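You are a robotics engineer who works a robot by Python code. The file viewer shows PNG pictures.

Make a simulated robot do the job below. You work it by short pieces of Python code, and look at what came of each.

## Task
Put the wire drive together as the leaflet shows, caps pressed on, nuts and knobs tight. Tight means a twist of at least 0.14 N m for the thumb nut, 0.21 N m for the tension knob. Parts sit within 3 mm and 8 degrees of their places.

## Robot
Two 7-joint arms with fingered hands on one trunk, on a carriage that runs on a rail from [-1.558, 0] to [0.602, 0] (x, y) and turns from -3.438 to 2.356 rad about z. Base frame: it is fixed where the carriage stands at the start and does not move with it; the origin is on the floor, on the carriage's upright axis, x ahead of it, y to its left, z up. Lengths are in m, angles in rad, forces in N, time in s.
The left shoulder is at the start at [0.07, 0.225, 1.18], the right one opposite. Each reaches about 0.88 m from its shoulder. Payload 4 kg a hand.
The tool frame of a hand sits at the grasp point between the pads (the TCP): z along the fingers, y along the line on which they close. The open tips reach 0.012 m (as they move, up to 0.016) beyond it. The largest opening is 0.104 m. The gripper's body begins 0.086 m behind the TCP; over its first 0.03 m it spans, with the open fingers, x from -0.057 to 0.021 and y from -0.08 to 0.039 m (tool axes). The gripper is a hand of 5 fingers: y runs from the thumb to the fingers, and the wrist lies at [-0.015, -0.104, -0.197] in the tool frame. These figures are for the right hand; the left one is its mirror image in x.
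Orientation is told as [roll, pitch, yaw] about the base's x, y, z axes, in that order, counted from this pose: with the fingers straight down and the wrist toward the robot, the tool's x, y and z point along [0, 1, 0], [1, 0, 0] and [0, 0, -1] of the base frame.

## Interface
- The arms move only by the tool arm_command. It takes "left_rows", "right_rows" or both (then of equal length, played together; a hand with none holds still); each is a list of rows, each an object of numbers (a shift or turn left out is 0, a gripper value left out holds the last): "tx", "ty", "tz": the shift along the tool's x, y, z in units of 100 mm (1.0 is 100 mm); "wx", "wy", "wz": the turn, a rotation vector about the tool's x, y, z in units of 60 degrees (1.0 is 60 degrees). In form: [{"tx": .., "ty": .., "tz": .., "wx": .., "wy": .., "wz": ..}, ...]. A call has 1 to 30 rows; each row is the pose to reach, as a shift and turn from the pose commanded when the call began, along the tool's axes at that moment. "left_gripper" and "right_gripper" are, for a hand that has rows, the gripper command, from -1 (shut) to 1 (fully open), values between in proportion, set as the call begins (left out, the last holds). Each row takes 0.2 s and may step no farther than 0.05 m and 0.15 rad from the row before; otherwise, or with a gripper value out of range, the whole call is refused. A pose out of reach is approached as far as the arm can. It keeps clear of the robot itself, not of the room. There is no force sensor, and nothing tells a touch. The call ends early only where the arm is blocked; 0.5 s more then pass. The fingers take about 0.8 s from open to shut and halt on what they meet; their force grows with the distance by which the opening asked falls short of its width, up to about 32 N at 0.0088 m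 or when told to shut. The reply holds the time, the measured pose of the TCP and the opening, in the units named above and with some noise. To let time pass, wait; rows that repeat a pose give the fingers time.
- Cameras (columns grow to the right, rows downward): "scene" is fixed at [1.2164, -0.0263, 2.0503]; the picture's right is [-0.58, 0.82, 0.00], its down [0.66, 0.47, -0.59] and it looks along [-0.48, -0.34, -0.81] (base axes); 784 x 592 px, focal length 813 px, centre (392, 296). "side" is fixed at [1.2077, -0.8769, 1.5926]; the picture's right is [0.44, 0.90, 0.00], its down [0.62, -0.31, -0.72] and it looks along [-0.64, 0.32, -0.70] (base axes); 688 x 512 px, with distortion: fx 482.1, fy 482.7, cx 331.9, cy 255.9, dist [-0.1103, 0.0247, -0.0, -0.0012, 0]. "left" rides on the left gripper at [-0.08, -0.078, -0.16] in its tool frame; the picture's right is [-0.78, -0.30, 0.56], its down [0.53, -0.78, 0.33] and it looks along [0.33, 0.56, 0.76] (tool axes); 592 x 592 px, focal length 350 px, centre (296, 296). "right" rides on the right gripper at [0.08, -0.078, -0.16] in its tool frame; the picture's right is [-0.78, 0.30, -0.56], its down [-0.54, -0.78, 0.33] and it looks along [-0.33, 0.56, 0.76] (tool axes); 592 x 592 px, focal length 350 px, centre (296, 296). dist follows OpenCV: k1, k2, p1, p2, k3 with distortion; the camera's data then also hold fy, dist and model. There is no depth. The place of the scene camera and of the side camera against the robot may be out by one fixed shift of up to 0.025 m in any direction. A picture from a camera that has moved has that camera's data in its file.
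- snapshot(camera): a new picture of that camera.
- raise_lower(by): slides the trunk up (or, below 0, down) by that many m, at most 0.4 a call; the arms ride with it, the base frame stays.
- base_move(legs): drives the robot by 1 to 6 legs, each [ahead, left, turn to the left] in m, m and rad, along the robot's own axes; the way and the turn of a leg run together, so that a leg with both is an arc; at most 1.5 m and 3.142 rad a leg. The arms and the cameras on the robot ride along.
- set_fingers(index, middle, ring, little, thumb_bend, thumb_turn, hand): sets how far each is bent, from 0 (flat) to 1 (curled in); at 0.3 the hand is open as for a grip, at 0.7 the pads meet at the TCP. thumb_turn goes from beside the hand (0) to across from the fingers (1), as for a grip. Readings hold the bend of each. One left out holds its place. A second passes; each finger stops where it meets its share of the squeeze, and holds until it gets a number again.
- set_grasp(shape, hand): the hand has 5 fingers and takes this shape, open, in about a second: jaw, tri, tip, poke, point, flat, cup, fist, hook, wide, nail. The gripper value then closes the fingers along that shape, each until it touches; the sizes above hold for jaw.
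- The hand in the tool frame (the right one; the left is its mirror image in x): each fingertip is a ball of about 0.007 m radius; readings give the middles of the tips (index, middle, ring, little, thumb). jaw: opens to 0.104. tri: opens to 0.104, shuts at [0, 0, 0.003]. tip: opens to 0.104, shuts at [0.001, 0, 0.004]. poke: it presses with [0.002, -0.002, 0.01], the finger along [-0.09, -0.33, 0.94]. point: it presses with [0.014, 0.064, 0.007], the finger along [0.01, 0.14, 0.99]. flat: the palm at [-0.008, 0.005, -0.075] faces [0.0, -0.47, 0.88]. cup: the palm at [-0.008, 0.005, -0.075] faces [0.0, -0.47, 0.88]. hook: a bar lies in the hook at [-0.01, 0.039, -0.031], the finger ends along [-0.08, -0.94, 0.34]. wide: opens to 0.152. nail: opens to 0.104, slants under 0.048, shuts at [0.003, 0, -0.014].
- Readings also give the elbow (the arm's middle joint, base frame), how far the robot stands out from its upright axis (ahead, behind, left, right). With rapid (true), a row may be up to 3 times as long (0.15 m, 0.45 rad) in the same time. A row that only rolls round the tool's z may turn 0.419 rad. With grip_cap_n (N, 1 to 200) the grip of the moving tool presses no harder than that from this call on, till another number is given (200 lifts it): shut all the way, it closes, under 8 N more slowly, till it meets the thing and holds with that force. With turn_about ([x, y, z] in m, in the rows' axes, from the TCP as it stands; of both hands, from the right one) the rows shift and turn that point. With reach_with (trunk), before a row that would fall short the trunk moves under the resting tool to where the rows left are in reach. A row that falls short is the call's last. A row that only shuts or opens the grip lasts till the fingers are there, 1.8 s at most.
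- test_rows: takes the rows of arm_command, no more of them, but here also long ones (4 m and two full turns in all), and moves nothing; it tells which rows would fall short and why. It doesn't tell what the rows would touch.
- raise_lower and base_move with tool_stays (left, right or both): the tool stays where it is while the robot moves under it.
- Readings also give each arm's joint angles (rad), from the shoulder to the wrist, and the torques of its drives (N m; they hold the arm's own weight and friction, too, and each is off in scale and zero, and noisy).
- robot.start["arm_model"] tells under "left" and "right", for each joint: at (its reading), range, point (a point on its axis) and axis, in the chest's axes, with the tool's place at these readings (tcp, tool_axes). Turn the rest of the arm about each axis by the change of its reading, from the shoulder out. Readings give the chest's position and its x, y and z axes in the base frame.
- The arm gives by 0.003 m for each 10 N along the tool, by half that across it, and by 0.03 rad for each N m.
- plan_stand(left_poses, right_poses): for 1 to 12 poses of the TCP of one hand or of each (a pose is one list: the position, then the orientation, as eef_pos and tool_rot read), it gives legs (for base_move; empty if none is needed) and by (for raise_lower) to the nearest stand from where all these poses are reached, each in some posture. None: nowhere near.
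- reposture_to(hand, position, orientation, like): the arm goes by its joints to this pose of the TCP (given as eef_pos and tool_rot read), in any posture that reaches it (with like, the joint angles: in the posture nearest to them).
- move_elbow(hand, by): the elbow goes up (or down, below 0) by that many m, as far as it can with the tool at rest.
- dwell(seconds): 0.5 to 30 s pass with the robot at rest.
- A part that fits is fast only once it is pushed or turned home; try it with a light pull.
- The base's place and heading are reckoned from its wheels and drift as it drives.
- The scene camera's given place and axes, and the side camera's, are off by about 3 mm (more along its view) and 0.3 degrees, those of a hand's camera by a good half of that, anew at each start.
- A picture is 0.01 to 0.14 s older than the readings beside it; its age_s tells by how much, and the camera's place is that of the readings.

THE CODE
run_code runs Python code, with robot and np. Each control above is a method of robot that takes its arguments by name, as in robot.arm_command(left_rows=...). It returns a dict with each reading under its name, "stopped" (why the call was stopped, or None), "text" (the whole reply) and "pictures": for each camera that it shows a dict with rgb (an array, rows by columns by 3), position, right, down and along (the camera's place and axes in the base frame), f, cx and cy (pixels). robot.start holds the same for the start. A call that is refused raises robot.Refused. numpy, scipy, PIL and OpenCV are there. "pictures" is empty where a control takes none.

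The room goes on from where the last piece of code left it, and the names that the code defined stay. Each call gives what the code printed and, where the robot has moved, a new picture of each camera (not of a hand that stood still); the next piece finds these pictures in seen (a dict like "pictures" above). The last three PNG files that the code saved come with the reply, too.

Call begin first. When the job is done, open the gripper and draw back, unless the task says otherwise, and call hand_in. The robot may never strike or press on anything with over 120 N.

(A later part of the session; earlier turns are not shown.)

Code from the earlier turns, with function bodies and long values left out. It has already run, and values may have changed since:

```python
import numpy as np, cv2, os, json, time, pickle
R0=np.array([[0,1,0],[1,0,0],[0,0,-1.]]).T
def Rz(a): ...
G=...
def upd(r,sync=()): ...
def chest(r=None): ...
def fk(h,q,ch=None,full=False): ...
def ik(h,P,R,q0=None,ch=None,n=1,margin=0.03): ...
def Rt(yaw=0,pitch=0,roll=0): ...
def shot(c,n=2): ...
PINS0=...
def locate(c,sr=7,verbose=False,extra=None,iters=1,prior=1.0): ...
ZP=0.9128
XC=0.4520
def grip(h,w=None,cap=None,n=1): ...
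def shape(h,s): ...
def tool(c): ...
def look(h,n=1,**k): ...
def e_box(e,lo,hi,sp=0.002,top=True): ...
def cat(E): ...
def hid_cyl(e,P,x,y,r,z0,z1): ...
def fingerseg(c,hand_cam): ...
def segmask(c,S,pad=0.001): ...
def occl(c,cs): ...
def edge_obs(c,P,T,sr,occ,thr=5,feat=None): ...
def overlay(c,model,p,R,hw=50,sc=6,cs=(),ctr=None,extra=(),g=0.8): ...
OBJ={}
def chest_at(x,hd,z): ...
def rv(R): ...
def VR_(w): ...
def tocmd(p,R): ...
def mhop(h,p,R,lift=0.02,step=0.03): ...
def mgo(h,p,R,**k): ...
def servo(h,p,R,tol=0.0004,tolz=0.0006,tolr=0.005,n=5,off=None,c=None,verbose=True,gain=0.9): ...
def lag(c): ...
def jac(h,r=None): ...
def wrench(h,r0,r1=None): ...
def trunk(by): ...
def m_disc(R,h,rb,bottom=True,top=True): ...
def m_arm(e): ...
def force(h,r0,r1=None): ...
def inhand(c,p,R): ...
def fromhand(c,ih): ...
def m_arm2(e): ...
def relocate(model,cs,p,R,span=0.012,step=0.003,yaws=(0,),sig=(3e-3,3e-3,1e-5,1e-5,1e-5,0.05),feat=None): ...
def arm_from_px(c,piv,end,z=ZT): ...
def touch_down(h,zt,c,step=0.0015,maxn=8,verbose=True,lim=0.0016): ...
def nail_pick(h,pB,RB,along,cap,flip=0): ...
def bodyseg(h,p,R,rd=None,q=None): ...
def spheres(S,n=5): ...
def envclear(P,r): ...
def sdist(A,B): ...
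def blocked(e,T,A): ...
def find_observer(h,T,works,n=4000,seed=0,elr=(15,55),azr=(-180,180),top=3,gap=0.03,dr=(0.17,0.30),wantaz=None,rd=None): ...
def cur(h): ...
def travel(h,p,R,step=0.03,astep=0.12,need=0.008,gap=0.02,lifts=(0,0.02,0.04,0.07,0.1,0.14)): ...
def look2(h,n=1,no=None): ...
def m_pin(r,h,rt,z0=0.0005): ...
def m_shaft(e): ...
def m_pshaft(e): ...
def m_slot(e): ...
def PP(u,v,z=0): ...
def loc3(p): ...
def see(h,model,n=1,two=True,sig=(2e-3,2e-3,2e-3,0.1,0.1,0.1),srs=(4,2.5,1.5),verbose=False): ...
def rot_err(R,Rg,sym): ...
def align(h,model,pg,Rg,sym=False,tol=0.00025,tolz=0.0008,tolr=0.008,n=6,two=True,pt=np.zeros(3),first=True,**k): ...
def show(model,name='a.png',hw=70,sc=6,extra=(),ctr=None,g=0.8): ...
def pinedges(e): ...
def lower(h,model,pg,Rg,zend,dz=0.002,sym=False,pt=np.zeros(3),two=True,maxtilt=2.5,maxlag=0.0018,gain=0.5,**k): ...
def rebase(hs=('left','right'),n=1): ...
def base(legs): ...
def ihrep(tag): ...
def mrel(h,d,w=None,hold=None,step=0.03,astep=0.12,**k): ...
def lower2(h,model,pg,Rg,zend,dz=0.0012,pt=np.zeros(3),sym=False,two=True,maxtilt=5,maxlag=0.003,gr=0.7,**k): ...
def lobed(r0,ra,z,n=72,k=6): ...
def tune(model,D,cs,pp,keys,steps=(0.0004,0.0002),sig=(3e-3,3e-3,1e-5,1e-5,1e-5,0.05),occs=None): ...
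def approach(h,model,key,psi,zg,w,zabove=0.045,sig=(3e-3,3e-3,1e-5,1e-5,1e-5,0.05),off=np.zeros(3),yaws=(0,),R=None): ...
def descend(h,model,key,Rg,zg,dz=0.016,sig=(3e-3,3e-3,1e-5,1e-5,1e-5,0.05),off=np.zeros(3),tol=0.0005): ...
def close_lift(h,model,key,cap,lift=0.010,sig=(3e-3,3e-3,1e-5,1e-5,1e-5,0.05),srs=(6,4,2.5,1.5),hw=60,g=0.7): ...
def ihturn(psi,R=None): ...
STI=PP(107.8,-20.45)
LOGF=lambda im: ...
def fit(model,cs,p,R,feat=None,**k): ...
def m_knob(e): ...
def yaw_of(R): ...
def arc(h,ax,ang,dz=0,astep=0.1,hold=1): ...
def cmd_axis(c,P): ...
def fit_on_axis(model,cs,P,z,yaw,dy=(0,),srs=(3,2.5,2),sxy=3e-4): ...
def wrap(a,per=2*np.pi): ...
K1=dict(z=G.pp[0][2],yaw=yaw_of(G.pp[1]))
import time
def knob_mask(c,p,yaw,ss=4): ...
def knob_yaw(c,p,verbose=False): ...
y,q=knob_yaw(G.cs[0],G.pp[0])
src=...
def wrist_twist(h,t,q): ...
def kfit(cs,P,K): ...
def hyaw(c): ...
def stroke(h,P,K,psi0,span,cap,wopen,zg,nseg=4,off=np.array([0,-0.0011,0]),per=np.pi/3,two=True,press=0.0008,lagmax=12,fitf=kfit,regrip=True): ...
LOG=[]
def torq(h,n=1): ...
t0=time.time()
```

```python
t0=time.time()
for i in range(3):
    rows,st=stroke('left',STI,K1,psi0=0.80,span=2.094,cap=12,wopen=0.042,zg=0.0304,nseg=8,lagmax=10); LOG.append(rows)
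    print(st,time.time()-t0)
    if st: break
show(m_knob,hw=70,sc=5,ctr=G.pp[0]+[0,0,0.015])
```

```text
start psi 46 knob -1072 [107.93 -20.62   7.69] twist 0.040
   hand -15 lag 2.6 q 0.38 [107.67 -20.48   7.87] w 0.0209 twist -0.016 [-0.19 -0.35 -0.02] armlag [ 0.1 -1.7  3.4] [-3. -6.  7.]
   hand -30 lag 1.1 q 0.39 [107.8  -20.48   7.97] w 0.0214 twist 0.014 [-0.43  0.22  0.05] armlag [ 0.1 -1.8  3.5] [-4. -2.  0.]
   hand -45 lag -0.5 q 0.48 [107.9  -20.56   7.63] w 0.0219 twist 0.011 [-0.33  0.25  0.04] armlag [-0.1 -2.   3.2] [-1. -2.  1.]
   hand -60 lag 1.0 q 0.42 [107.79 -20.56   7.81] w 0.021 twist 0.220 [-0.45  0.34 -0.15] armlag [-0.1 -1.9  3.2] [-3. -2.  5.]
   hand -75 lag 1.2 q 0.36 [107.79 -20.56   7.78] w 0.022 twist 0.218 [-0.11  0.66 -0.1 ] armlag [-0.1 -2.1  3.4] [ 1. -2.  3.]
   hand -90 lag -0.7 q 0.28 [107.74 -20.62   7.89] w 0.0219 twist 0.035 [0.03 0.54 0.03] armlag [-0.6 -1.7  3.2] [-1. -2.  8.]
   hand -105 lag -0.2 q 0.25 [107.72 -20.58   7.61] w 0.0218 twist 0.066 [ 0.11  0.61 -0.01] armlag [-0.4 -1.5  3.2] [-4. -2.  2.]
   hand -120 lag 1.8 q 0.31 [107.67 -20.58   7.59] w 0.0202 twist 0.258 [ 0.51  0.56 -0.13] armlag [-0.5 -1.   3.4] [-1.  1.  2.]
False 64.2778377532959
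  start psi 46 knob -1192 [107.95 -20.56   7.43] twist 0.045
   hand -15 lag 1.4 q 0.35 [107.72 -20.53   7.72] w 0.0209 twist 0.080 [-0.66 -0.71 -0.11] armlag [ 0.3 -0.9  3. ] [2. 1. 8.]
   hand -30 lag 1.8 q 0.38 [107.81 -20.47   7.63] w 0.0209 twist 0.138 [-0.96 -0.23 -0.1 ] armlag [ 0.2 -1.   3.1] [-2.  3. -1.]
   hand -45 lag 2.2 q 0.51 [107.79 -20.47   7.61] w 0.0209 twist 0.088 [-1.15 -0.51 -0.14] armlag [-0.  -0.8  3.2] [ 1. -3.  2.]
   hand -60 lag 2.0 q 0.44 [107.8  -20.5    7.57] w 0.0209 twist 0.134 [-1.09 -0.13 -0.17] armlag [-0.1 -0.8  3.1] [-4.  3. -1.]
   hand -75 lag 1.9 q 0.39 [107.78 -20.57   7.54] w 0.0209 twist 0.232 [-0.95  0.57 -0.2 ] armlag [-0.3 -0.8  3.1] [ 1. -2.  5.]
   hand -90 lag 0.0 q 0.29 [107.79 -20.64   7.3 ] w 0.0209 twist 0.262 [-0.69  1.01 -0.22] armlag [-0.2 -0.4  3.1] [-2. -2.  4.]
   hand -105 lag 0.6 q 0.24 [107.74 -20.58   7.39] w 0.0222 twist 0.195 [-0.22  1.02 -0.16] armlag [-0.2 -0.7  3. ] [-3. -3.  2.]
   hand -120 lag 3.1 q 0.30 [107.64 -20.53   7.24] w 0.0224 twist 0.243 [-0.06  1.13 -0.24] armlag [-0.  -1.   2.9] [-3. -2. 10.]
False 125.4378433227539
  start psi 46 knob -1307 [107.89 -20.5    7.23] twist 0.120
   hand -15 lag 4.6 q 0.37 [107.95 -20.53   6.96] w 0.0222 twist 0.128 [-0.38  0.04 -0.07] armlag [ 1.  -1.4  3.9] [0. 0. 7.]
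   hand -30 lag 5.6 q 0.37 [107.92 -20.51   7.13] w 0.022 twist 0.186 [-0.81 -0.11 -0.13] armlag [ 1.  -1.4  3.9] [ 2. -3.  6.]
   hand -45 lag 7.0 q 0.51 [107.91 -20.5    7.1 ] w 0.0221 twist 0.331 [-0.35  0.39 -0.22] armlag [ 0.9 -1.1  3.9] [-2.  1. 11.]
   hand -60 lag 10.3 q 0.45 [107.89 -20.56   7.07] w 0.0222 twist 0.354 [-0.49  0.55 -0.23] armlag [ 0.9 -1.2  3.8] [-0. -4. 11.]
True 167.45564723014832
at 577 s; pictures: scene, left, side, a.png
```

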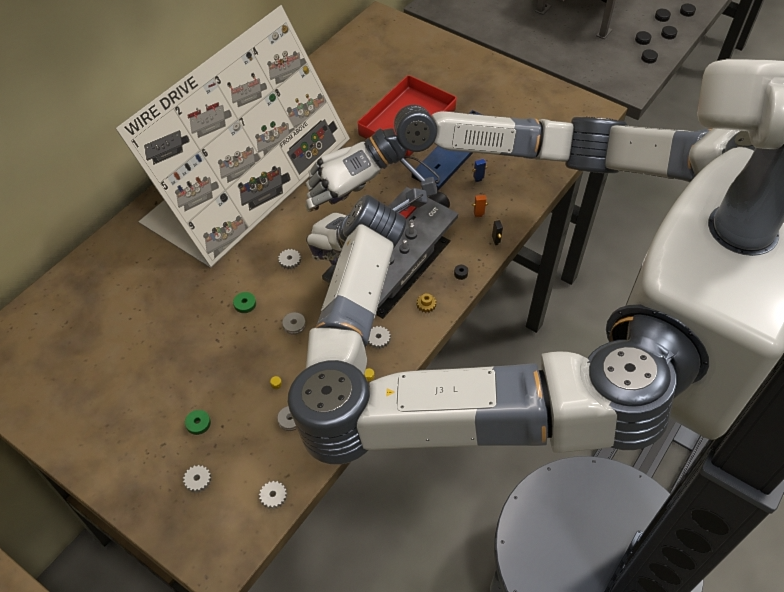

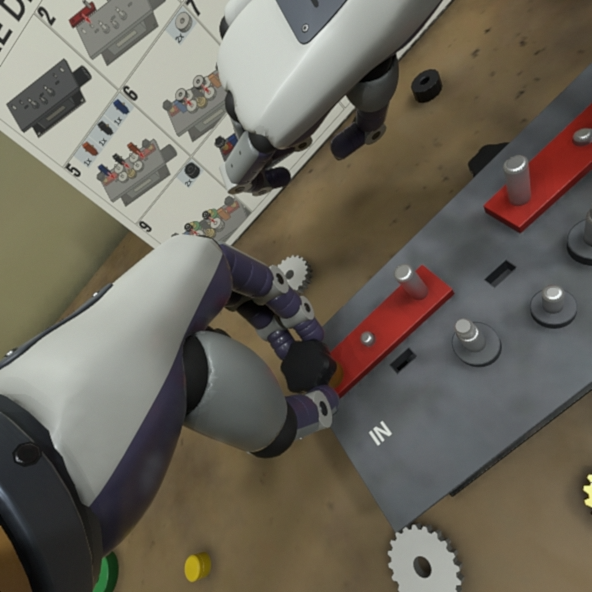

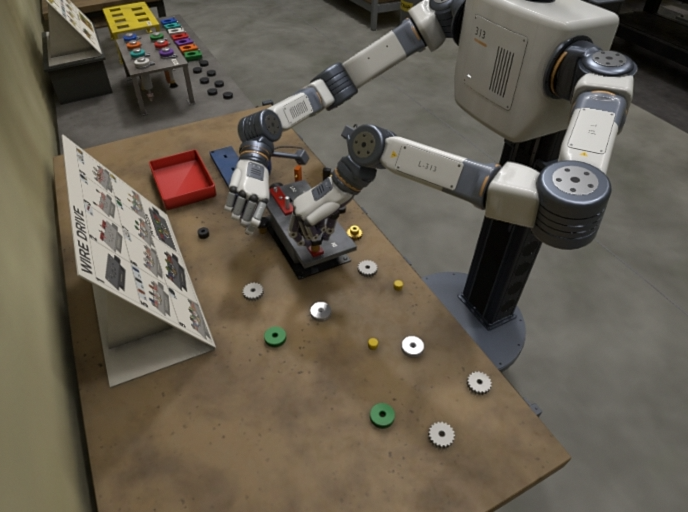

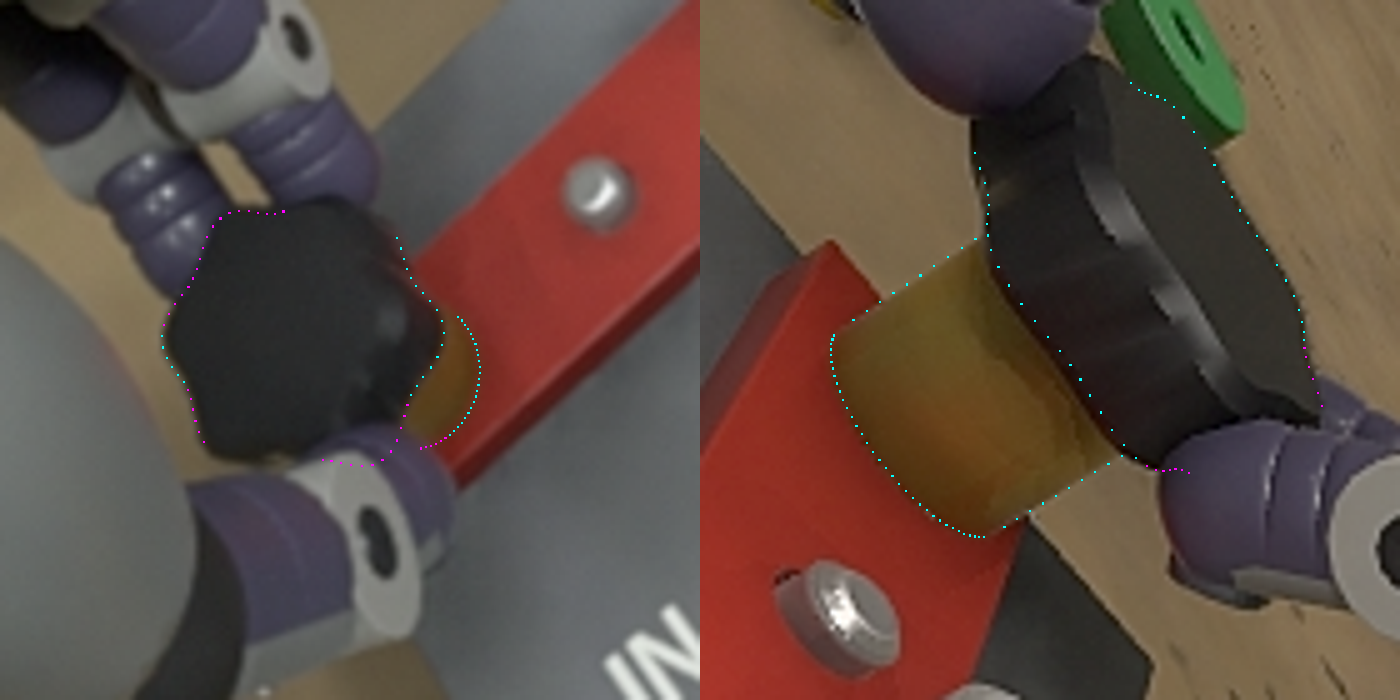

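```python
src='''
def twist_avg(h,n=4):
    T=[];Q=[]
    for i in range(n):
        r=robot.dwell(seconds=0.5); upd(r); T.append(r[h+'_joint torques']); Q.append(r[h+'_joint angles'])
    tw=[wrist_twist(h,np.array(t),np.array(q)) for t,q in zip(T,Q)]
    return np.mean(tw),np.std(tw)
def tighten(h,P,K,step,n,twmax,lagmax,per=np.pi/3,fitf=kfit,two=True):
    L=lambda:(list(look2(h)) if two else [look(h)])
    cs=L(); p_,y,q=fitf(cs,P,K); K['yaw']+=wrap(y-K['yaw'],per); h0=hyaw(cs[0]); y0=K['yaw']; prev=0
    print('  start psi %.0f part %.1f'%(np.degrees(h0),np.degrees(y0)),'twist %.3f +- %.3f'%twist_avg(h,3))
    for k in range(n):
        arc(h,G.ax,-step); cs=L(); hy=hyaw(cs[0])-h0; d=hy-prev; prev=hy
        p_,y,q=fitf(cs,P,K); K['yaw']+=wrap(y-K['yaw']-d/2,per)+d/2; K['z']=p_[2]; lagd=np.degrees(K['yaw']-y0-hy); tw,sd=twist_avg(h,3)
        print('   hand %.0f part %.1f lag %.1f'%(np.degrees(hy),np.degrees(K['yaw']),lagd),loc3(p_),'w',G.last[h+'_gripper_width'],'twist %.3f +- %.3f'%(tw,sd),G.last[h+'_joint torques'][4:],'armlag',lag(cs[0])[0].round(1),lag(cs[0])[1].round(0))
        if tw>twmax or lagd>lagmax or not G.ok: break
def regrip(h,P,K,psi0,cap,wopen,zg,off=np.array([0,-0.0011,0]),press=0.0008):
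    grip(h,wopen); c=look(h); ax=cmd_axis(c,P); arc(h,ax,wrap(psi0-hyaw(c)),astep=0.14)
    c=servo(h,np.array([P[0],P[1],K['z']+zg]),Rt(psi0),tol=0.0006,tolz=0.0008,tolr=0.015,n=3,off=off,verbose=False); G.ax=cmd_axis(c,P)
    grip(h,None,cap=cap); mrel(h,[0,0,-press],hold=2)
'''
open('lib22.py','w').write(src); exec(src)
print('now',twist_avg('left',4), np.degrees(K1['yaw']))
psi=wrap(K1['yaw']-np.radians(8)-0.5,np.pi/3)+0.5; print(np.degrees(psi))
regrip('left',STI,K1,psi,20,0.042,0.0304)
tighten('left',STI,K1,np.radians(10),9,0.58,22)
show(m_knob,hw=70,sc=5,ctr=G.pp[0]+[0,0,0.015])
```

```text
now (np.float64(0.32026759917249703), np.float64(0.05310893391004493)) -1356.736602993893
15.263397006106915
  start psi 15 part -1356.8 twist 0.029 +- 0.020
   hand -10 part -1355.4 lag 11.1 [107.95 -20.55   7.11] w 0.0201 twist 0.107 +- 0.057 [-1.01, 0.4, -0.06] armlag [ 0.8 -0.8  2.4] [ 1. -1.  8.]
   hand -19 part -1359.0 lag 17.1 [107.86 -20.58   7.14] w 0.0202 twist 0.356 +- 0.052 [-1.12, 0.75, -0.21] armlag [ 0.4 -0.8  2.5] [ 5. -3. 13.]
   hand -29 part -1370.6 lag 15.6 [107.81 -20.55   7.2 ] w 0.0203 twist 0.430 +- 0.015 [-1.32, 0.62, -0.3] armlag [-0.1 -0.3  2.3] [ 2.  3. 12.]
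   hand -39 part -1377.9 lag 18.1 [107.82 -20.53   7.17] w 0.0202 twist 0.527 +- 0.030 [-1.32, 1.27, -0.37] armlag [-0.2 -0.2  2.3] [ 1.  1. 16.]
locate left {'table': 9, 'plate': 2, 'leaf': 0} med 0.532 inl 9 dx mm [ 1.4 -0.8  1.1 -0.6 -5.1  2.7]
   hand -49 part -1385.4 lag 20.5 [107.39 -20.46   7.4 ] w 0.0202 twist 0.608 +- 0.014 [-0.9, 1.44, -0.43] armlag [-1.   0.2  3.5] [ 2. -5. 18.]
at 599 s; pictures: scene, left, side, a.png
```

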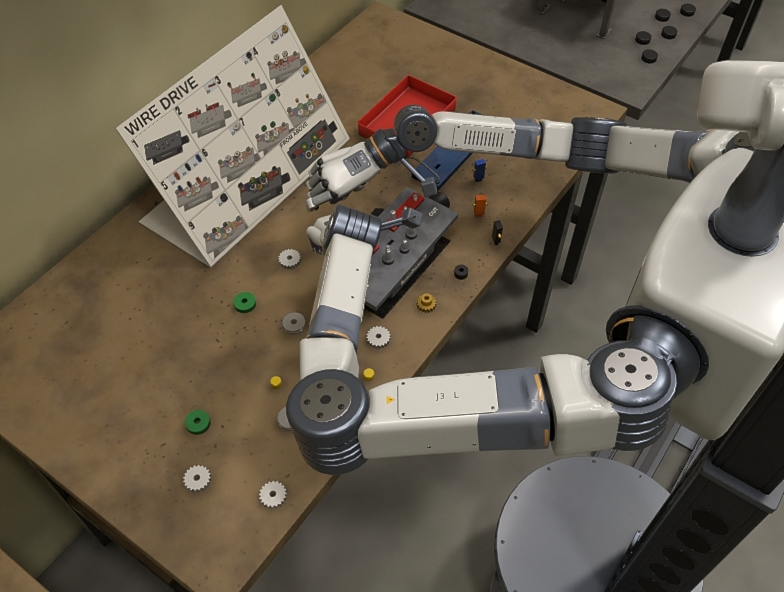

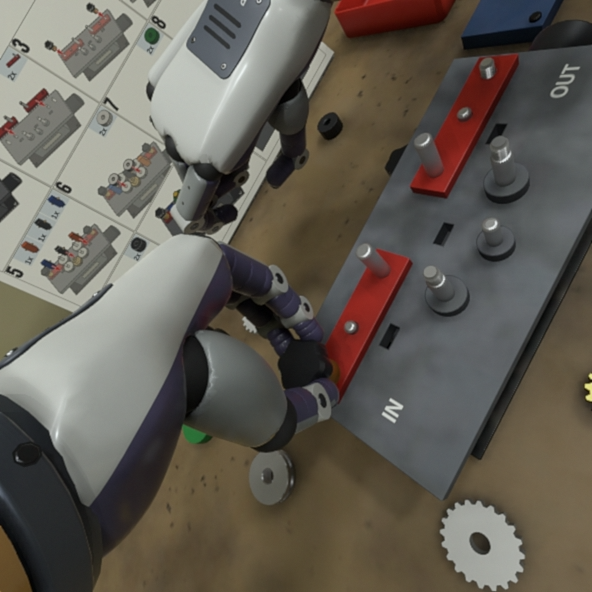

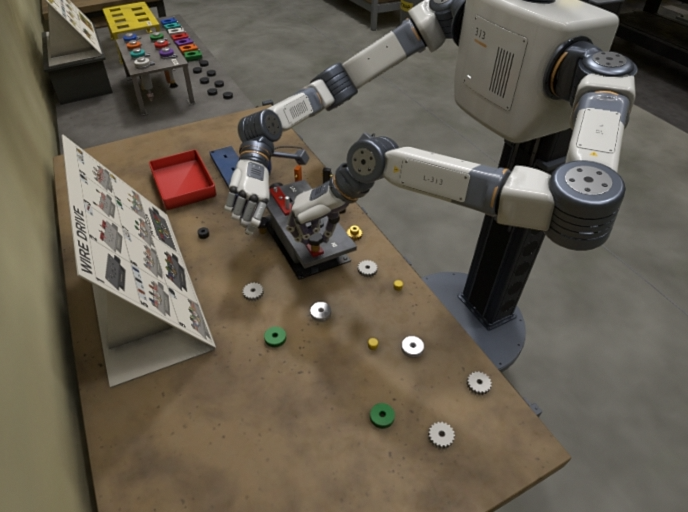

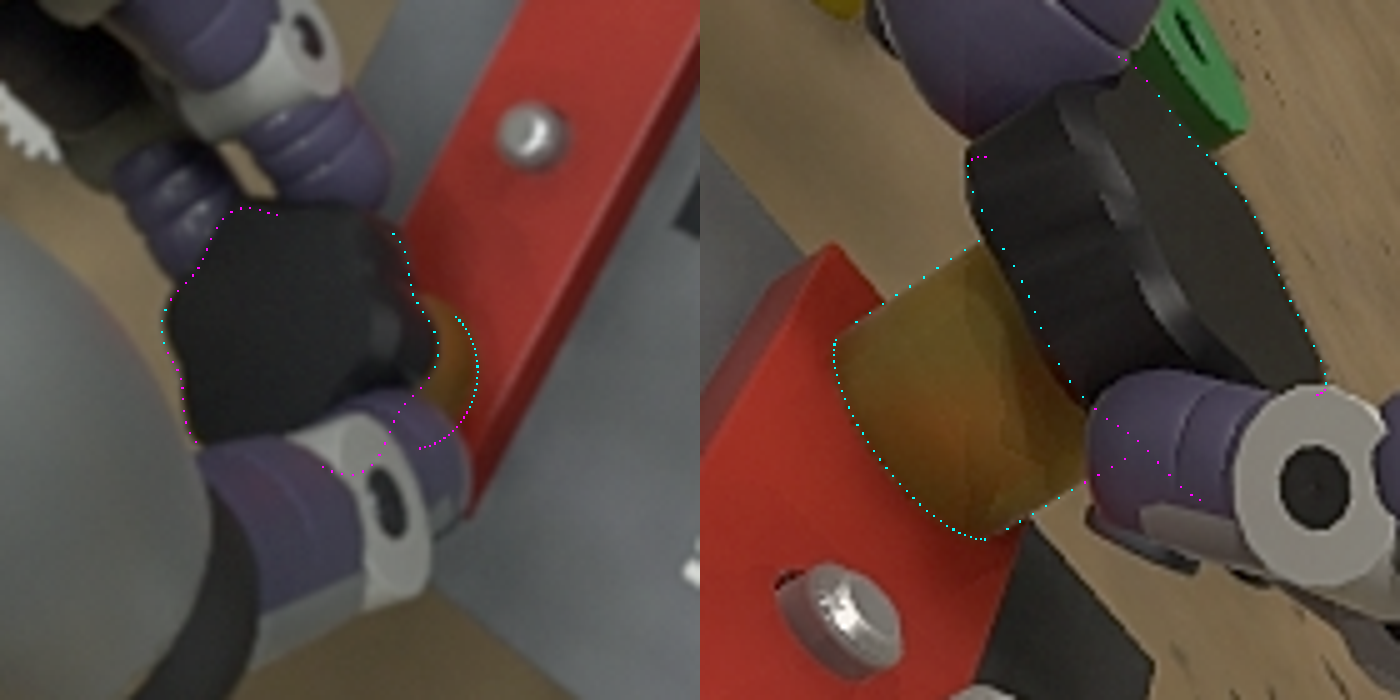

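```python
arc('left',G.ax,np.radians(4)); grip('left',0.044); print('free twist',twist_avg('left',4))
c=locate(shot('left',2),verbose=True); c=locate(shot('right',1),verbose=True)
mrel('left',[0,0,0.05],step=0.012)
cs=list(look2('left',2)); print(cs[0]['n'],cs[1]['n']); p_,y,q=kfit(cs,STI,K1); print(loc3(p_),np.degrees(y),np.degrees(wrap(K1['yaw'],np.pi/3)))
show(m_knob,hw=70,sc=5,ctr=G.pp[0]+[0,0,0.015])
print(PINS0); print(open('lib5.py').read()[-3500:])
```

```text
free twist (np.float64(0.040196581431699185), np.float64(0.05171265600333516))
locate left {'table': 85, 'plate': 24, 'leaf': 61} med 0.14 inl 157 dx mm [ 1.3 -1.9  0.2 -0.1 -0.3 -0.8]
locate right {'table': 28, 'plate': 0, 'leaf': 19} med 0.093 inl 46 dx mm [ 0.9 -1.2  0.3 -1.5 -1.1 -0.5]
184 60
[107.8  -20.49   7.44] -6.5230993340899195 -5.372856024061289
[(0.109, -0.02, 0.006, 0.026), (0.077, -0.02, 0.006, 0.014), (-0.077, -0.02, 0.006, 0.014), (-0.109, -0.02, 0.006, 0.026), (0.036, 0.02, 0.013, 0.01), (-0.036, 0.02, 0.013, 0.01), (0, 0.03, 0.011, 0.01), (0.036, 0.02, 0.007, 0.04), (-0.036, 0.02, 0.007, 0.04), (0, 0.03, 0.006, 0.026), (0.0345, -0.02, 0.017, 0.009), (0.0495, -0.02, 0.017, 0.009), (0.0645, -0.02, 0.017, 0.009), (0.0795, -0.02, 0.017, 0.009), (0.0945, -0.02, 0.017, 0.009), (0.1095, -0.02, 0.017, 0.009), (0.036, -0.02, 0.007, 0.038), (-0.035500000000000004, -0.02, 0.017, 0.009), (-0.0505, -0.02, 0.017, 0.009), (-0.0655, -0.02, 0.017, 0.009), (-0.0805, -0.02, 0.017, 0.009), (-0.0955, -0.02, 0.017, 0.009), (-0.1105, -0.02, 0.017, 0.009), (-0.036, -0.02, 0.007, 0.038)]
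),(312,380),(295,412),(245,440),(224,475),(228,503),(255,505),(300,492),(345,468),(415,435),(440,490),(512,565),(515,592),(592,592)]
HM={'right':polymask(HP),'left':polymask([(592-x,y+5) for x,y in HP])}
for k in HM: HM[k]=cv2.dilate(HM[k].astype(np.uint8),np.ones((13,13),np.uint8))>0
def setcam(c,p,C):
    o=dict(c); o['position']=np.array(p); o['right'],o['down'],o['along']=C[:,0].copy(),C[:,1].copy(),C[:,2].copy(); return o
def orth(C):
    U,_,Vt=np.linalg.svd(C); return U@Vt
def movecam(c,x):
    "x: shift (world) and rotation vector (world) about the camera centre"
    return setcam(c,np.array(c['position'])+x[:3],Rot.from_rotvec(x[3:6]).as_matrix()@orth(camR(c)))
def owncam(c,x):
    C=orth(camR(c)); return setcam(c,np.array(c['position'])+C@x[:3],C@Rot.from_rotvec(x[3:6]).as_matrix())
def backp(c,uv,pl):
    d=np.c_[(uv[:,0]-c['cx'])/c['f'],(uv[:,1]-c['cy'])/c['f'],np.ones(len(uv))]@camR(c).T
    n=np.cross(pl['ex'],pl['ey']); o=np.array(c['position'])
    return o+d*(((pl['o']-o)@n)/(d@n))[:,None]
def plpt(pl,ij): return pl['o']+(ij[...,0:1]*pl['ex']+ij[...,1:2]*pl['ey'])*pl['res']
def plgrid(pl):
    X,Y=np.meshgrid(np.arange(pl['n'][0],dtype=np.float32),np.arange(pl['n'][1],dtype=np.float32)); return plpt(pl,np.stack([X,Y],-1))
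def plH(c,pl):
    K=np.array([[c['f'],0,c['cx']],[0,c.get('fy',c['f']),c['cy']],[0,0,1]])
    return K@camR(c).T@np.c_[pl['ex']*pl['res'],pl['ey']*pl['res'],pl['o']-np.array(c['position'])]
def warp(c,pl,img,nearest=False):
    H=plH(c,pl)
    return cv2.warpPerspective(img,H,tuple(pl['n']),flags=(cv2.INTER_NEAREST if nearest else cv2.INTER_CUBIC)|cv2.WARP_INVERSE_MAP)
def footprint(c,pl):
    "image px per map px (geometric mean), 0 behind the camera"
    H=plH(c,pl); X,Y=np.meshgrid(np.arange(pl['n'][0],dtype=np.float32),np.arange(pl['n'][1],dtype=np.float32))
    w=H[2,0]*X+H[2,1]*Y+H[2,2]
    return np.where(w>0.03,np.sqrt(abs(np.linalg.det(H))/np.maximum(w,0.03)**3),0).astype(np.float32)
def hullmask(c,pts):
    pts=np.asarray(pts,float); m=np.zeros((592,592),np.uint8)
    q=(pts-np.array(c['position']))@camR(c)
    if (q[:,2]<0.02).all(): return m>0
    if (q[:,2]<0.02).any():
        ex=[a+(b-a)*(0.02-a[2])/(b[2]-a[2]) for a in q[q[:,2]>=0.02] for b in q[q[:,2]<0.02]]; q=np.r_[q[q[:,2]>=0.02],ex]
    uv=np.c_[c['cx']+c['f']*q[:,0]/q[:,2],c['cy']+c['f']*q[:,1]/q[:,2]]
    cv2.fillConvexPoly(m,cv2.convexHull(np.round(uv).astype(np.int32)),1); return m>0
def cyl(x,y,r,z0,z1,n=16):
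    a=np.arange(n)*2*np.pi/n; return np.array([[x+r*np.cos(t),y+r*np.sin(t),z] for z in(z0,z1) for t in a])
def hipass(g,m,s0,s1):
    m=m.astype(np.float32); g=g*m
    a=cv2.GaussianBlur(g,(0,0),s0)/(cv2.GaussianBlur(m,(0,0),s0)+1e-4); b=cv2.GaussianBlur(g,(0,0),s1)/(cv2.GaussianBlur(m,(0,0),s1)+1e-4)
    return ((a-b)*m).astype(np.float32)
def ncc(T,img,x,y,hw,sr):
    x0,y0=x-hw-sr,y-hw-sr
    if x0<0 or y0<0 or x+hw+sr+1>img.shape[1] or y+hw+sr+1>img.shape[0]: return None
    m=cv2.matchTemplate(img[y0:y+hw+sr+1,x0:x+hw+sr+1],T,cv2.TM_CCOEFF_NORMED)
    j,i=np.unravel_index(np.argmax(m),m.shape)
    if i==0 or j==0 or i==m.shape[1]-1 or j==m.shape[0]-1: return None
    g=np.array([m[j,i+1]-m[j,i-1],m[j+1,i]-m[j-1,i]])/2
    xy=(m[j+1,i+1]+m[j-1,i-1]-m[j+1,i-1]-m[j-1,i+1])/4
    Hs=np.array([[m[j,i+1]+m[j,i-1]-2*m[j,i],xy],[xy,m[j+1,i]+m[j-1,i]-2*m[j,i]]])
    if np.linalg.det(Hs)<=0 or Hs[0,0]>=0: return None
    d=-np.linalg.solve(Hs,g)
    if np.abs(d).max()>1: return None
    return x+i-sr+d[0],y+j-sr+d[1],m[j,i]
at 605 s; pictures: scene, left, side, a.png
```

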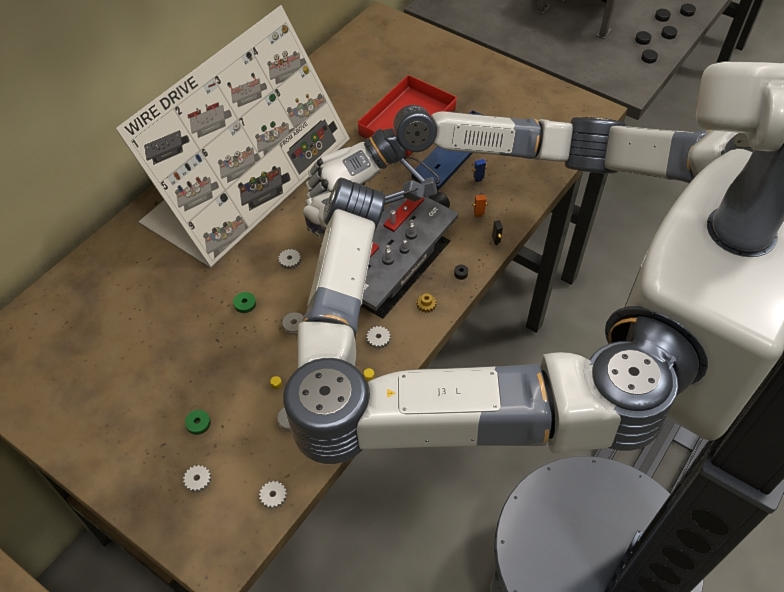

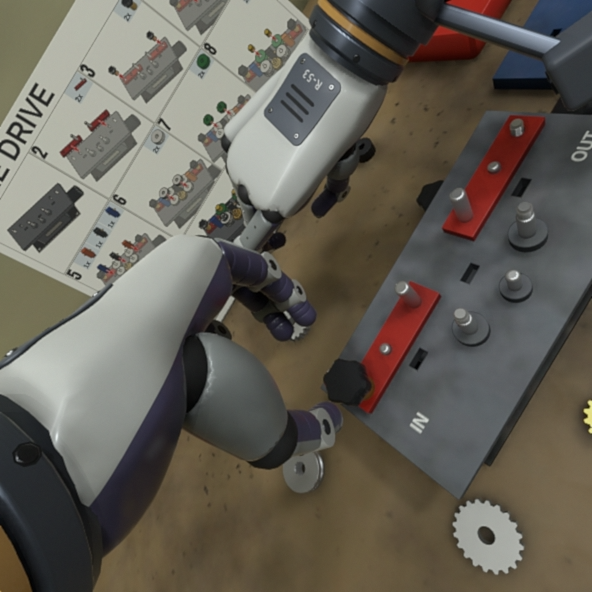

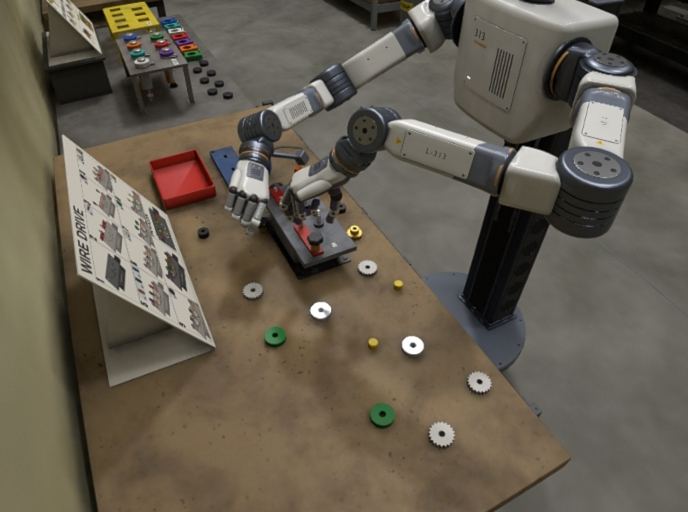

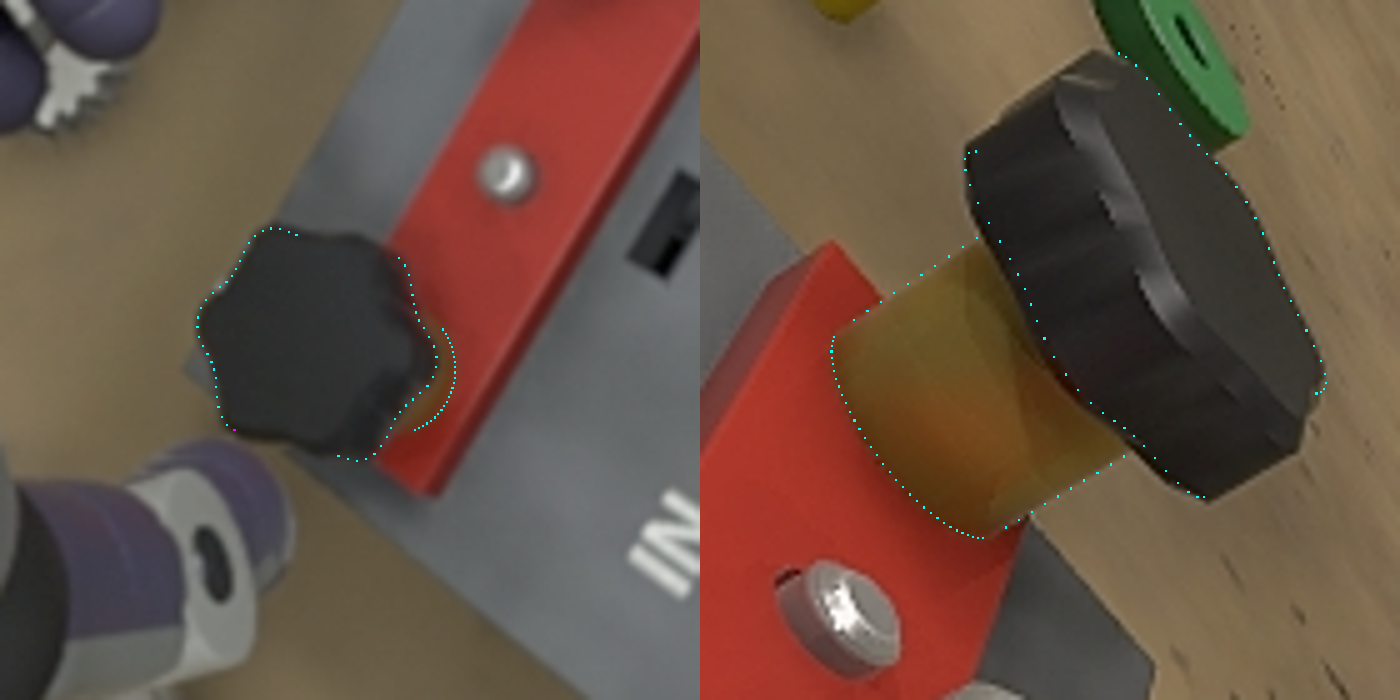

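```python
PINS0.append((0.108,-0.0205,0.018,0.042))
OBSR=cur('right'); print(OBSR[0],np.degrees(rv(OBSR[1]@Rt(0).T)))
print(np.array(G.last['left_fingertips']))
rdm=dict(G.last); ft=np.array(G.last['left_fingertips'])*[-1,1,1]; rdm['right_fingertips']=ft.tolist(); rdm['right_bend']=G.last['left_bend']; rdm['right_shape']='tri'
S=bodyseg('right',np.zeros(3),np.eye(3),rd=rdm)
for a,b,r in S: print((a*1000).round(0),(b*1000).round(0),r)
pB=OBJ['knobB'][0]
def boxd(P,lo,hi): return np.linalg.norm(np.maximum(np.maximum(lo-P,P-hi),0),axis=1)
PLO=np.array([XC-0.13,-0.625,ZP-0.012]); PHI=np.array([XC+0.13,-0.509,ZP])
for roll in(-0.14,0,0.14):
    R=Rt(np.pi/2,0,roll); A=spheres(bodyseg('right',pB+[0,0,0.0305],R,rd=rdm),9); print(roll,R[:,2].round(2),(boxd(A[0],PLO,PHI)-A[1]).min())
```

```text
[ 0.476  -0.7088  0.9403] [-36.2764   7.5656  73.4456]
[[-0.0097  0.0288  0.0037]
 [ 0.0083  0.0287  0.003 ]
 [ 0.026  -0.0075 -0.0555]
 [ 0.0363 -0.0081 -0.0609]
 [ 0.0007 -0.0303  0.0027]]
[10. 29.  4.] [10. 41. -7.] 0.0078
[10. 41. -7.] [  9.  47. -31.] 0.0092
[  9.  47. -31.] [  8.  34. -75.] 0.0095
[-8. 29.  3.] [-8. 41. -8.] 0.0078
[-8. 41. -8.] [ -7.  47. -31.] 0.0092
[ -7.  47. -31.] [ -7.  34. -75.] 0.0095
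[ -1. -30.   3.] [ -1. -37. -14.] 0.0085
[ -1. -37. -14.] [  0. -41. -50.] 0.0105
[  0. -41. -50.] [  0. -25. -95.] 0.018
[-26.  -7. -56.] [-26.  -3. -40.] 0.009
[-26.  -3. -40.] [-26.  23. -40.] 0.009
[-26.  23. -40.] [-26.  23. -80.] 0.009
[-36.  -8. -61.] [-36.  -4. -45.] 0.009
[-36.  -4. -45.] [-36.  22. -45.] 0.009
[-36.  22. -45.] [-36.  22. -85.] 0.009
[  6.  26. -86.] [  -2.  -50. -135.] 0.019
[-18.  26. -86.] [ -17.  -50. -135.] 0.019
[-40.  26. -86.] [ -30.  -50. -135.] 0.019
[ -15.  -55. -135.] [ -15. -104. -197.] 0.04
[ -15. -104. -197.] [ -15. -104. -197.] 0.06
[  80.  -86. -172.] [  80.  -86. -172.] 0.028
[  80.  -86. -172.] [ -15. -104. -197.] 0.012
-0.14 [ 0.   -0.14 -0.99] -0.002111248291552561
0 [ 0.  0. -1.] 0.0019661346946316712
0.14 [ 0.    0.14 -0.99] 0.004376428332102274
at 605 s; pictures: none, as the robot has not moved
```

```python
RgB=Rt(np.pi/2,0,0.15)
print(ik('right',*tocmd(pB+[0,0,0.03],RgB))[0])
ob=find_observer('left',[pB+[0,0,0.033],pB+[0,0.015,0.03],pB+[0,-0.015,0.03],pB+[0.02,0.02,0.062],pB+[0,0,0.01]],[(pB+[0,0,0.03],RgB),(pB+[0,0,0.13],RgB)],elr=(20,55),dr=(0.17,0.3),rd=rdm)
```

```text
(np.float64(1.5093419086395369e-05), array([ 1.1566,  0.1916, -0.9412,  0.6545,  1.5598, -1.4623, -1.2226]))
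obs score 1.20 dist 0.227 el 45 az 35 ang 62 blk 0.00 [518. 100.] [ 0.5253 -0.7207  0.9517] [ 1.48  0.47 -1.73  1.38  0.91 -0.59  0.16]
obs score 1.22 dist 0.228 el 46 az 31 ang 62 blk 0.00 [514.  71.] [ 0.5187 -0.736   0.9636] [ 1.51  0.42 -1.75  1.3   1.04 -0.58 -0.1 ]
obs score 1.29 dist 0.248 el 46 az 30 ang 63 blk 0.00 [485.  95.] [ 0.5478 -0.7052  0.9383] [ 1.44  0.49 -1.64  1.33  1.19 -0.71 -0.03]
at 605 s; pictures: none, as the robot has not moved
```

```python
ob=find_observer('left',[pB+[0,0,0.033],pB+[0,0.015,0.03],pB+[0,-0.015,0.03],pB+[0.02,0.02,0.062],pB+[0,0,0.01]],[(pB+[0,0,0.03],RgB),(pB+[0,0,0.13],RgB)],elr=(20,60),azr=(-60,12),dr=(0.17,0.33),rd=rdm,n=6000)
if ob:
    travel('left',cur('left')[0]+[0.05,0,0.04],cur('left')[1])
    travel('right',cur('right')[0]+[-0.06,0.02,0.05],cur('right')[1]); shape('right','tri'); grip('right',0.044)
    travel('right',pB+[0,0,0.03]-RgB[:,2]*0.085,RgB)
    travel('left',*ob[0])
    cs=list(look2('right',2)); pp=fit(m_knob,cs,*OBJ['knobB'],sig=(2e-3,2e-3,1e-5,1e-5,1e-5,0.05)); G.cs=cs; G.pp=pp; print((pp[0]-pB)*1000)
    show(m_knob,hw=60,sc=6,ctr=pB+[0,0,0.02])
```

```text
obs score 3.12 dist 0.252 el 54 az 3 ang 63 blk 0.60 [516. 441.] [ 0.4566 -0.7382  0.9441] [ 1.1   0.25 -1.    0.82  1.81 -0.71 -0.39]
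obs score 3.17 dist 0.257 el 57 az 9 ang 58 blk 0.60 [479. 268.] [ 0.4833 -0.7177  0.9371] [ 1.28  0.21 -1.18  0.75  1.66 -1.   -0.59]
obs score 3.21 dist 0.267 el 40 az 9 ang 75 blk 0.60 [499. 417.] [ 0.4687 -0.7231  0.9556] [ 1.01  0.24 -0.82  0.74  2.16 -0.86 -1.  ]
fit p [ 0.3864 -0.6449  0.8507] rv deg [0.   0.   4.74] n/med [(55, 0.56), (89, 0.31)]
[0.2087 0.4279 0.0003]
at 613 s; pictures: scene, right, left, side, a.png
```

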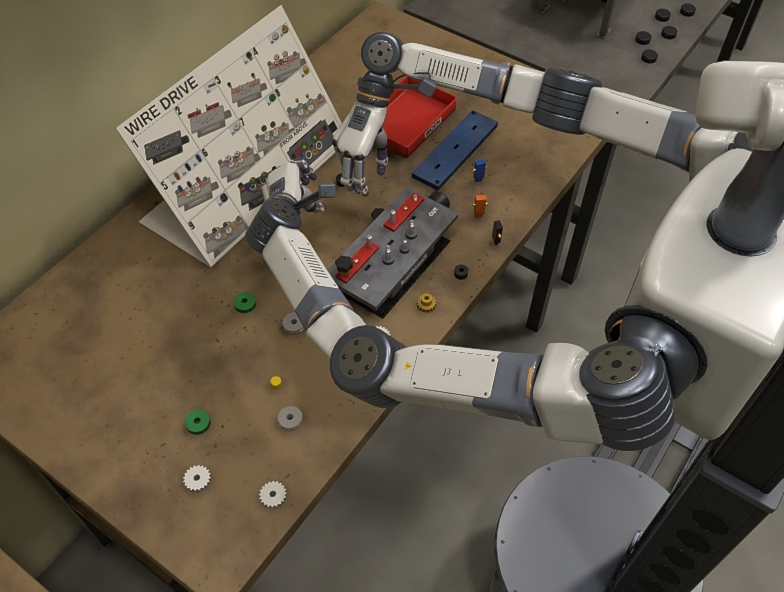

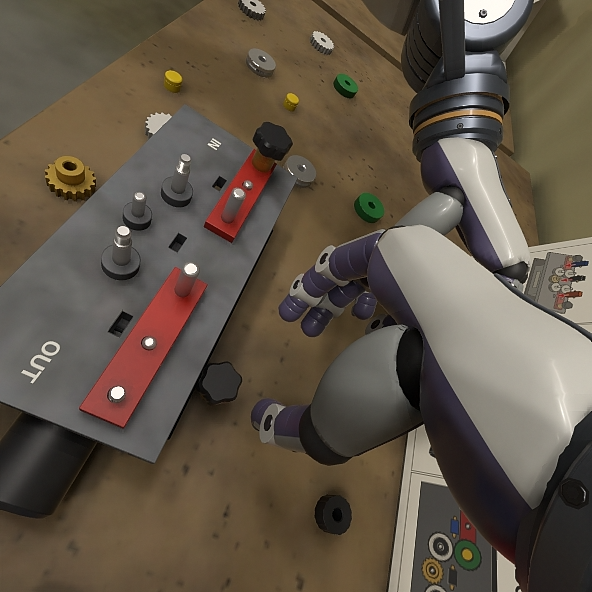

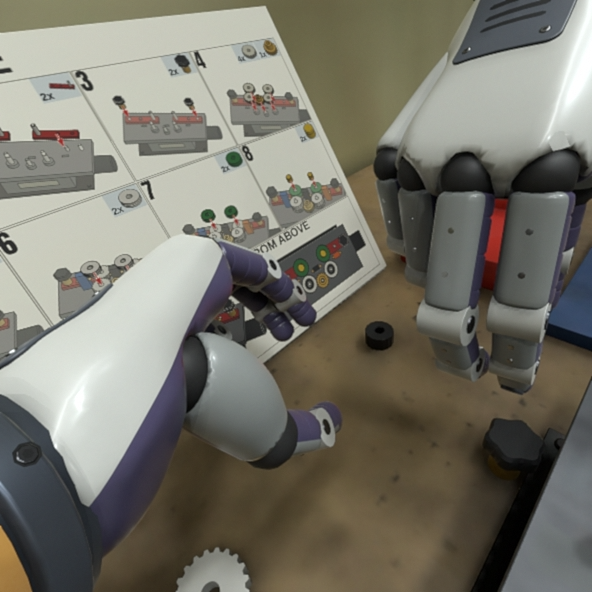

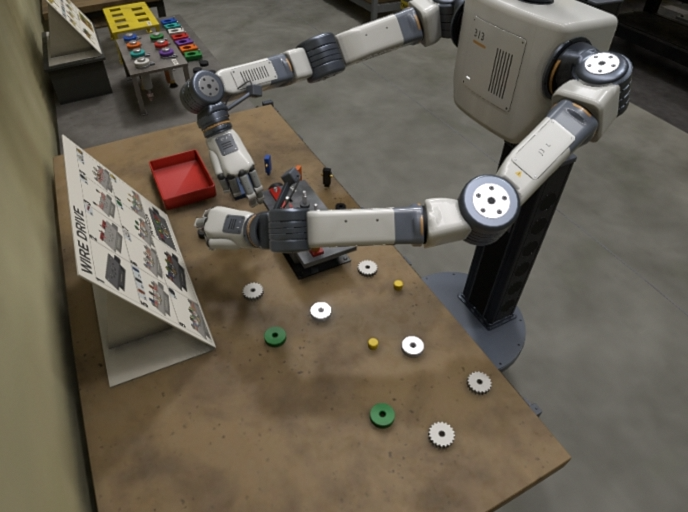

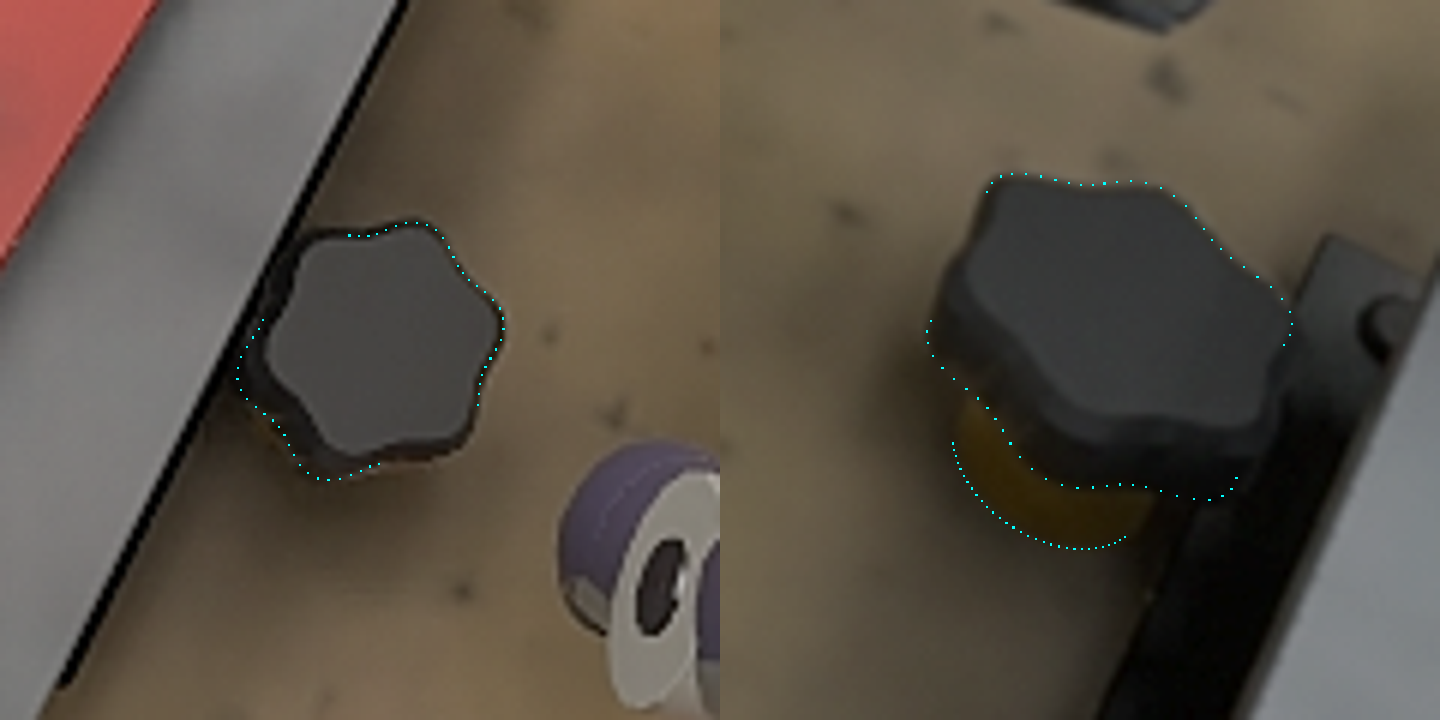

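```python
OBJ['knobB']=pp; pB=pp[0]; tg=pB+[0,0,0.0305]; offk=np.array([0.0003,-0.0011,0])
c=servo('right',tg-RgB[:,2]*0.055+[0,0,0],RgB,off=offk,n=1,tol=0.001,tolz=0.002,tolr=0.01) if False else None
pt,_=tool(cs[0]); mrel('right',tg-RgB[:,2]*0.05-(pt+RgB@offk),step=0.012)
c=servo('right',tg-RgB[:,2]*0.05,RgB,off=offk,n=3,tol=0.0008,tolz=0.002,tolr=0.01)
r0=G.last
mrel('right',RgB[:,2]*0.03,step=0.008); c=servo('right',tg-RgB[:,2]*0.02,RgB,off=offk,n=2,tol=0.0008,tolz=0.002,tolr=0.012)
mrel('right',RgB[:,2]*0.02,step=0.006); c=servo('right',tg,RgB,off=offk,n=3,tol=0.0005,tolz=0.0007,tolr=0.012)
G.cs=list(look2('right',2)); print(force('right',r0).round(1)); show(m_knob,hw=80,sc=4,ctr=pB+[0,0,0.03])
```

```text
servo right it 1 err mm [ 0.03  0.14 -0.52] mrad [-1.8 -0.6  1.6]
servo right it 0 err mm [-0.63 -0.23 -0.52] mrad [-2.1 -0.3  2.1]
servo right it 1 err mm [ 0.29 -0.25 -0.45] mrad [-2.6 -0.6  2.5]
[ 0.   0.4 -0.5]
at 618 s; pictures: scene, right, side, a.png
```

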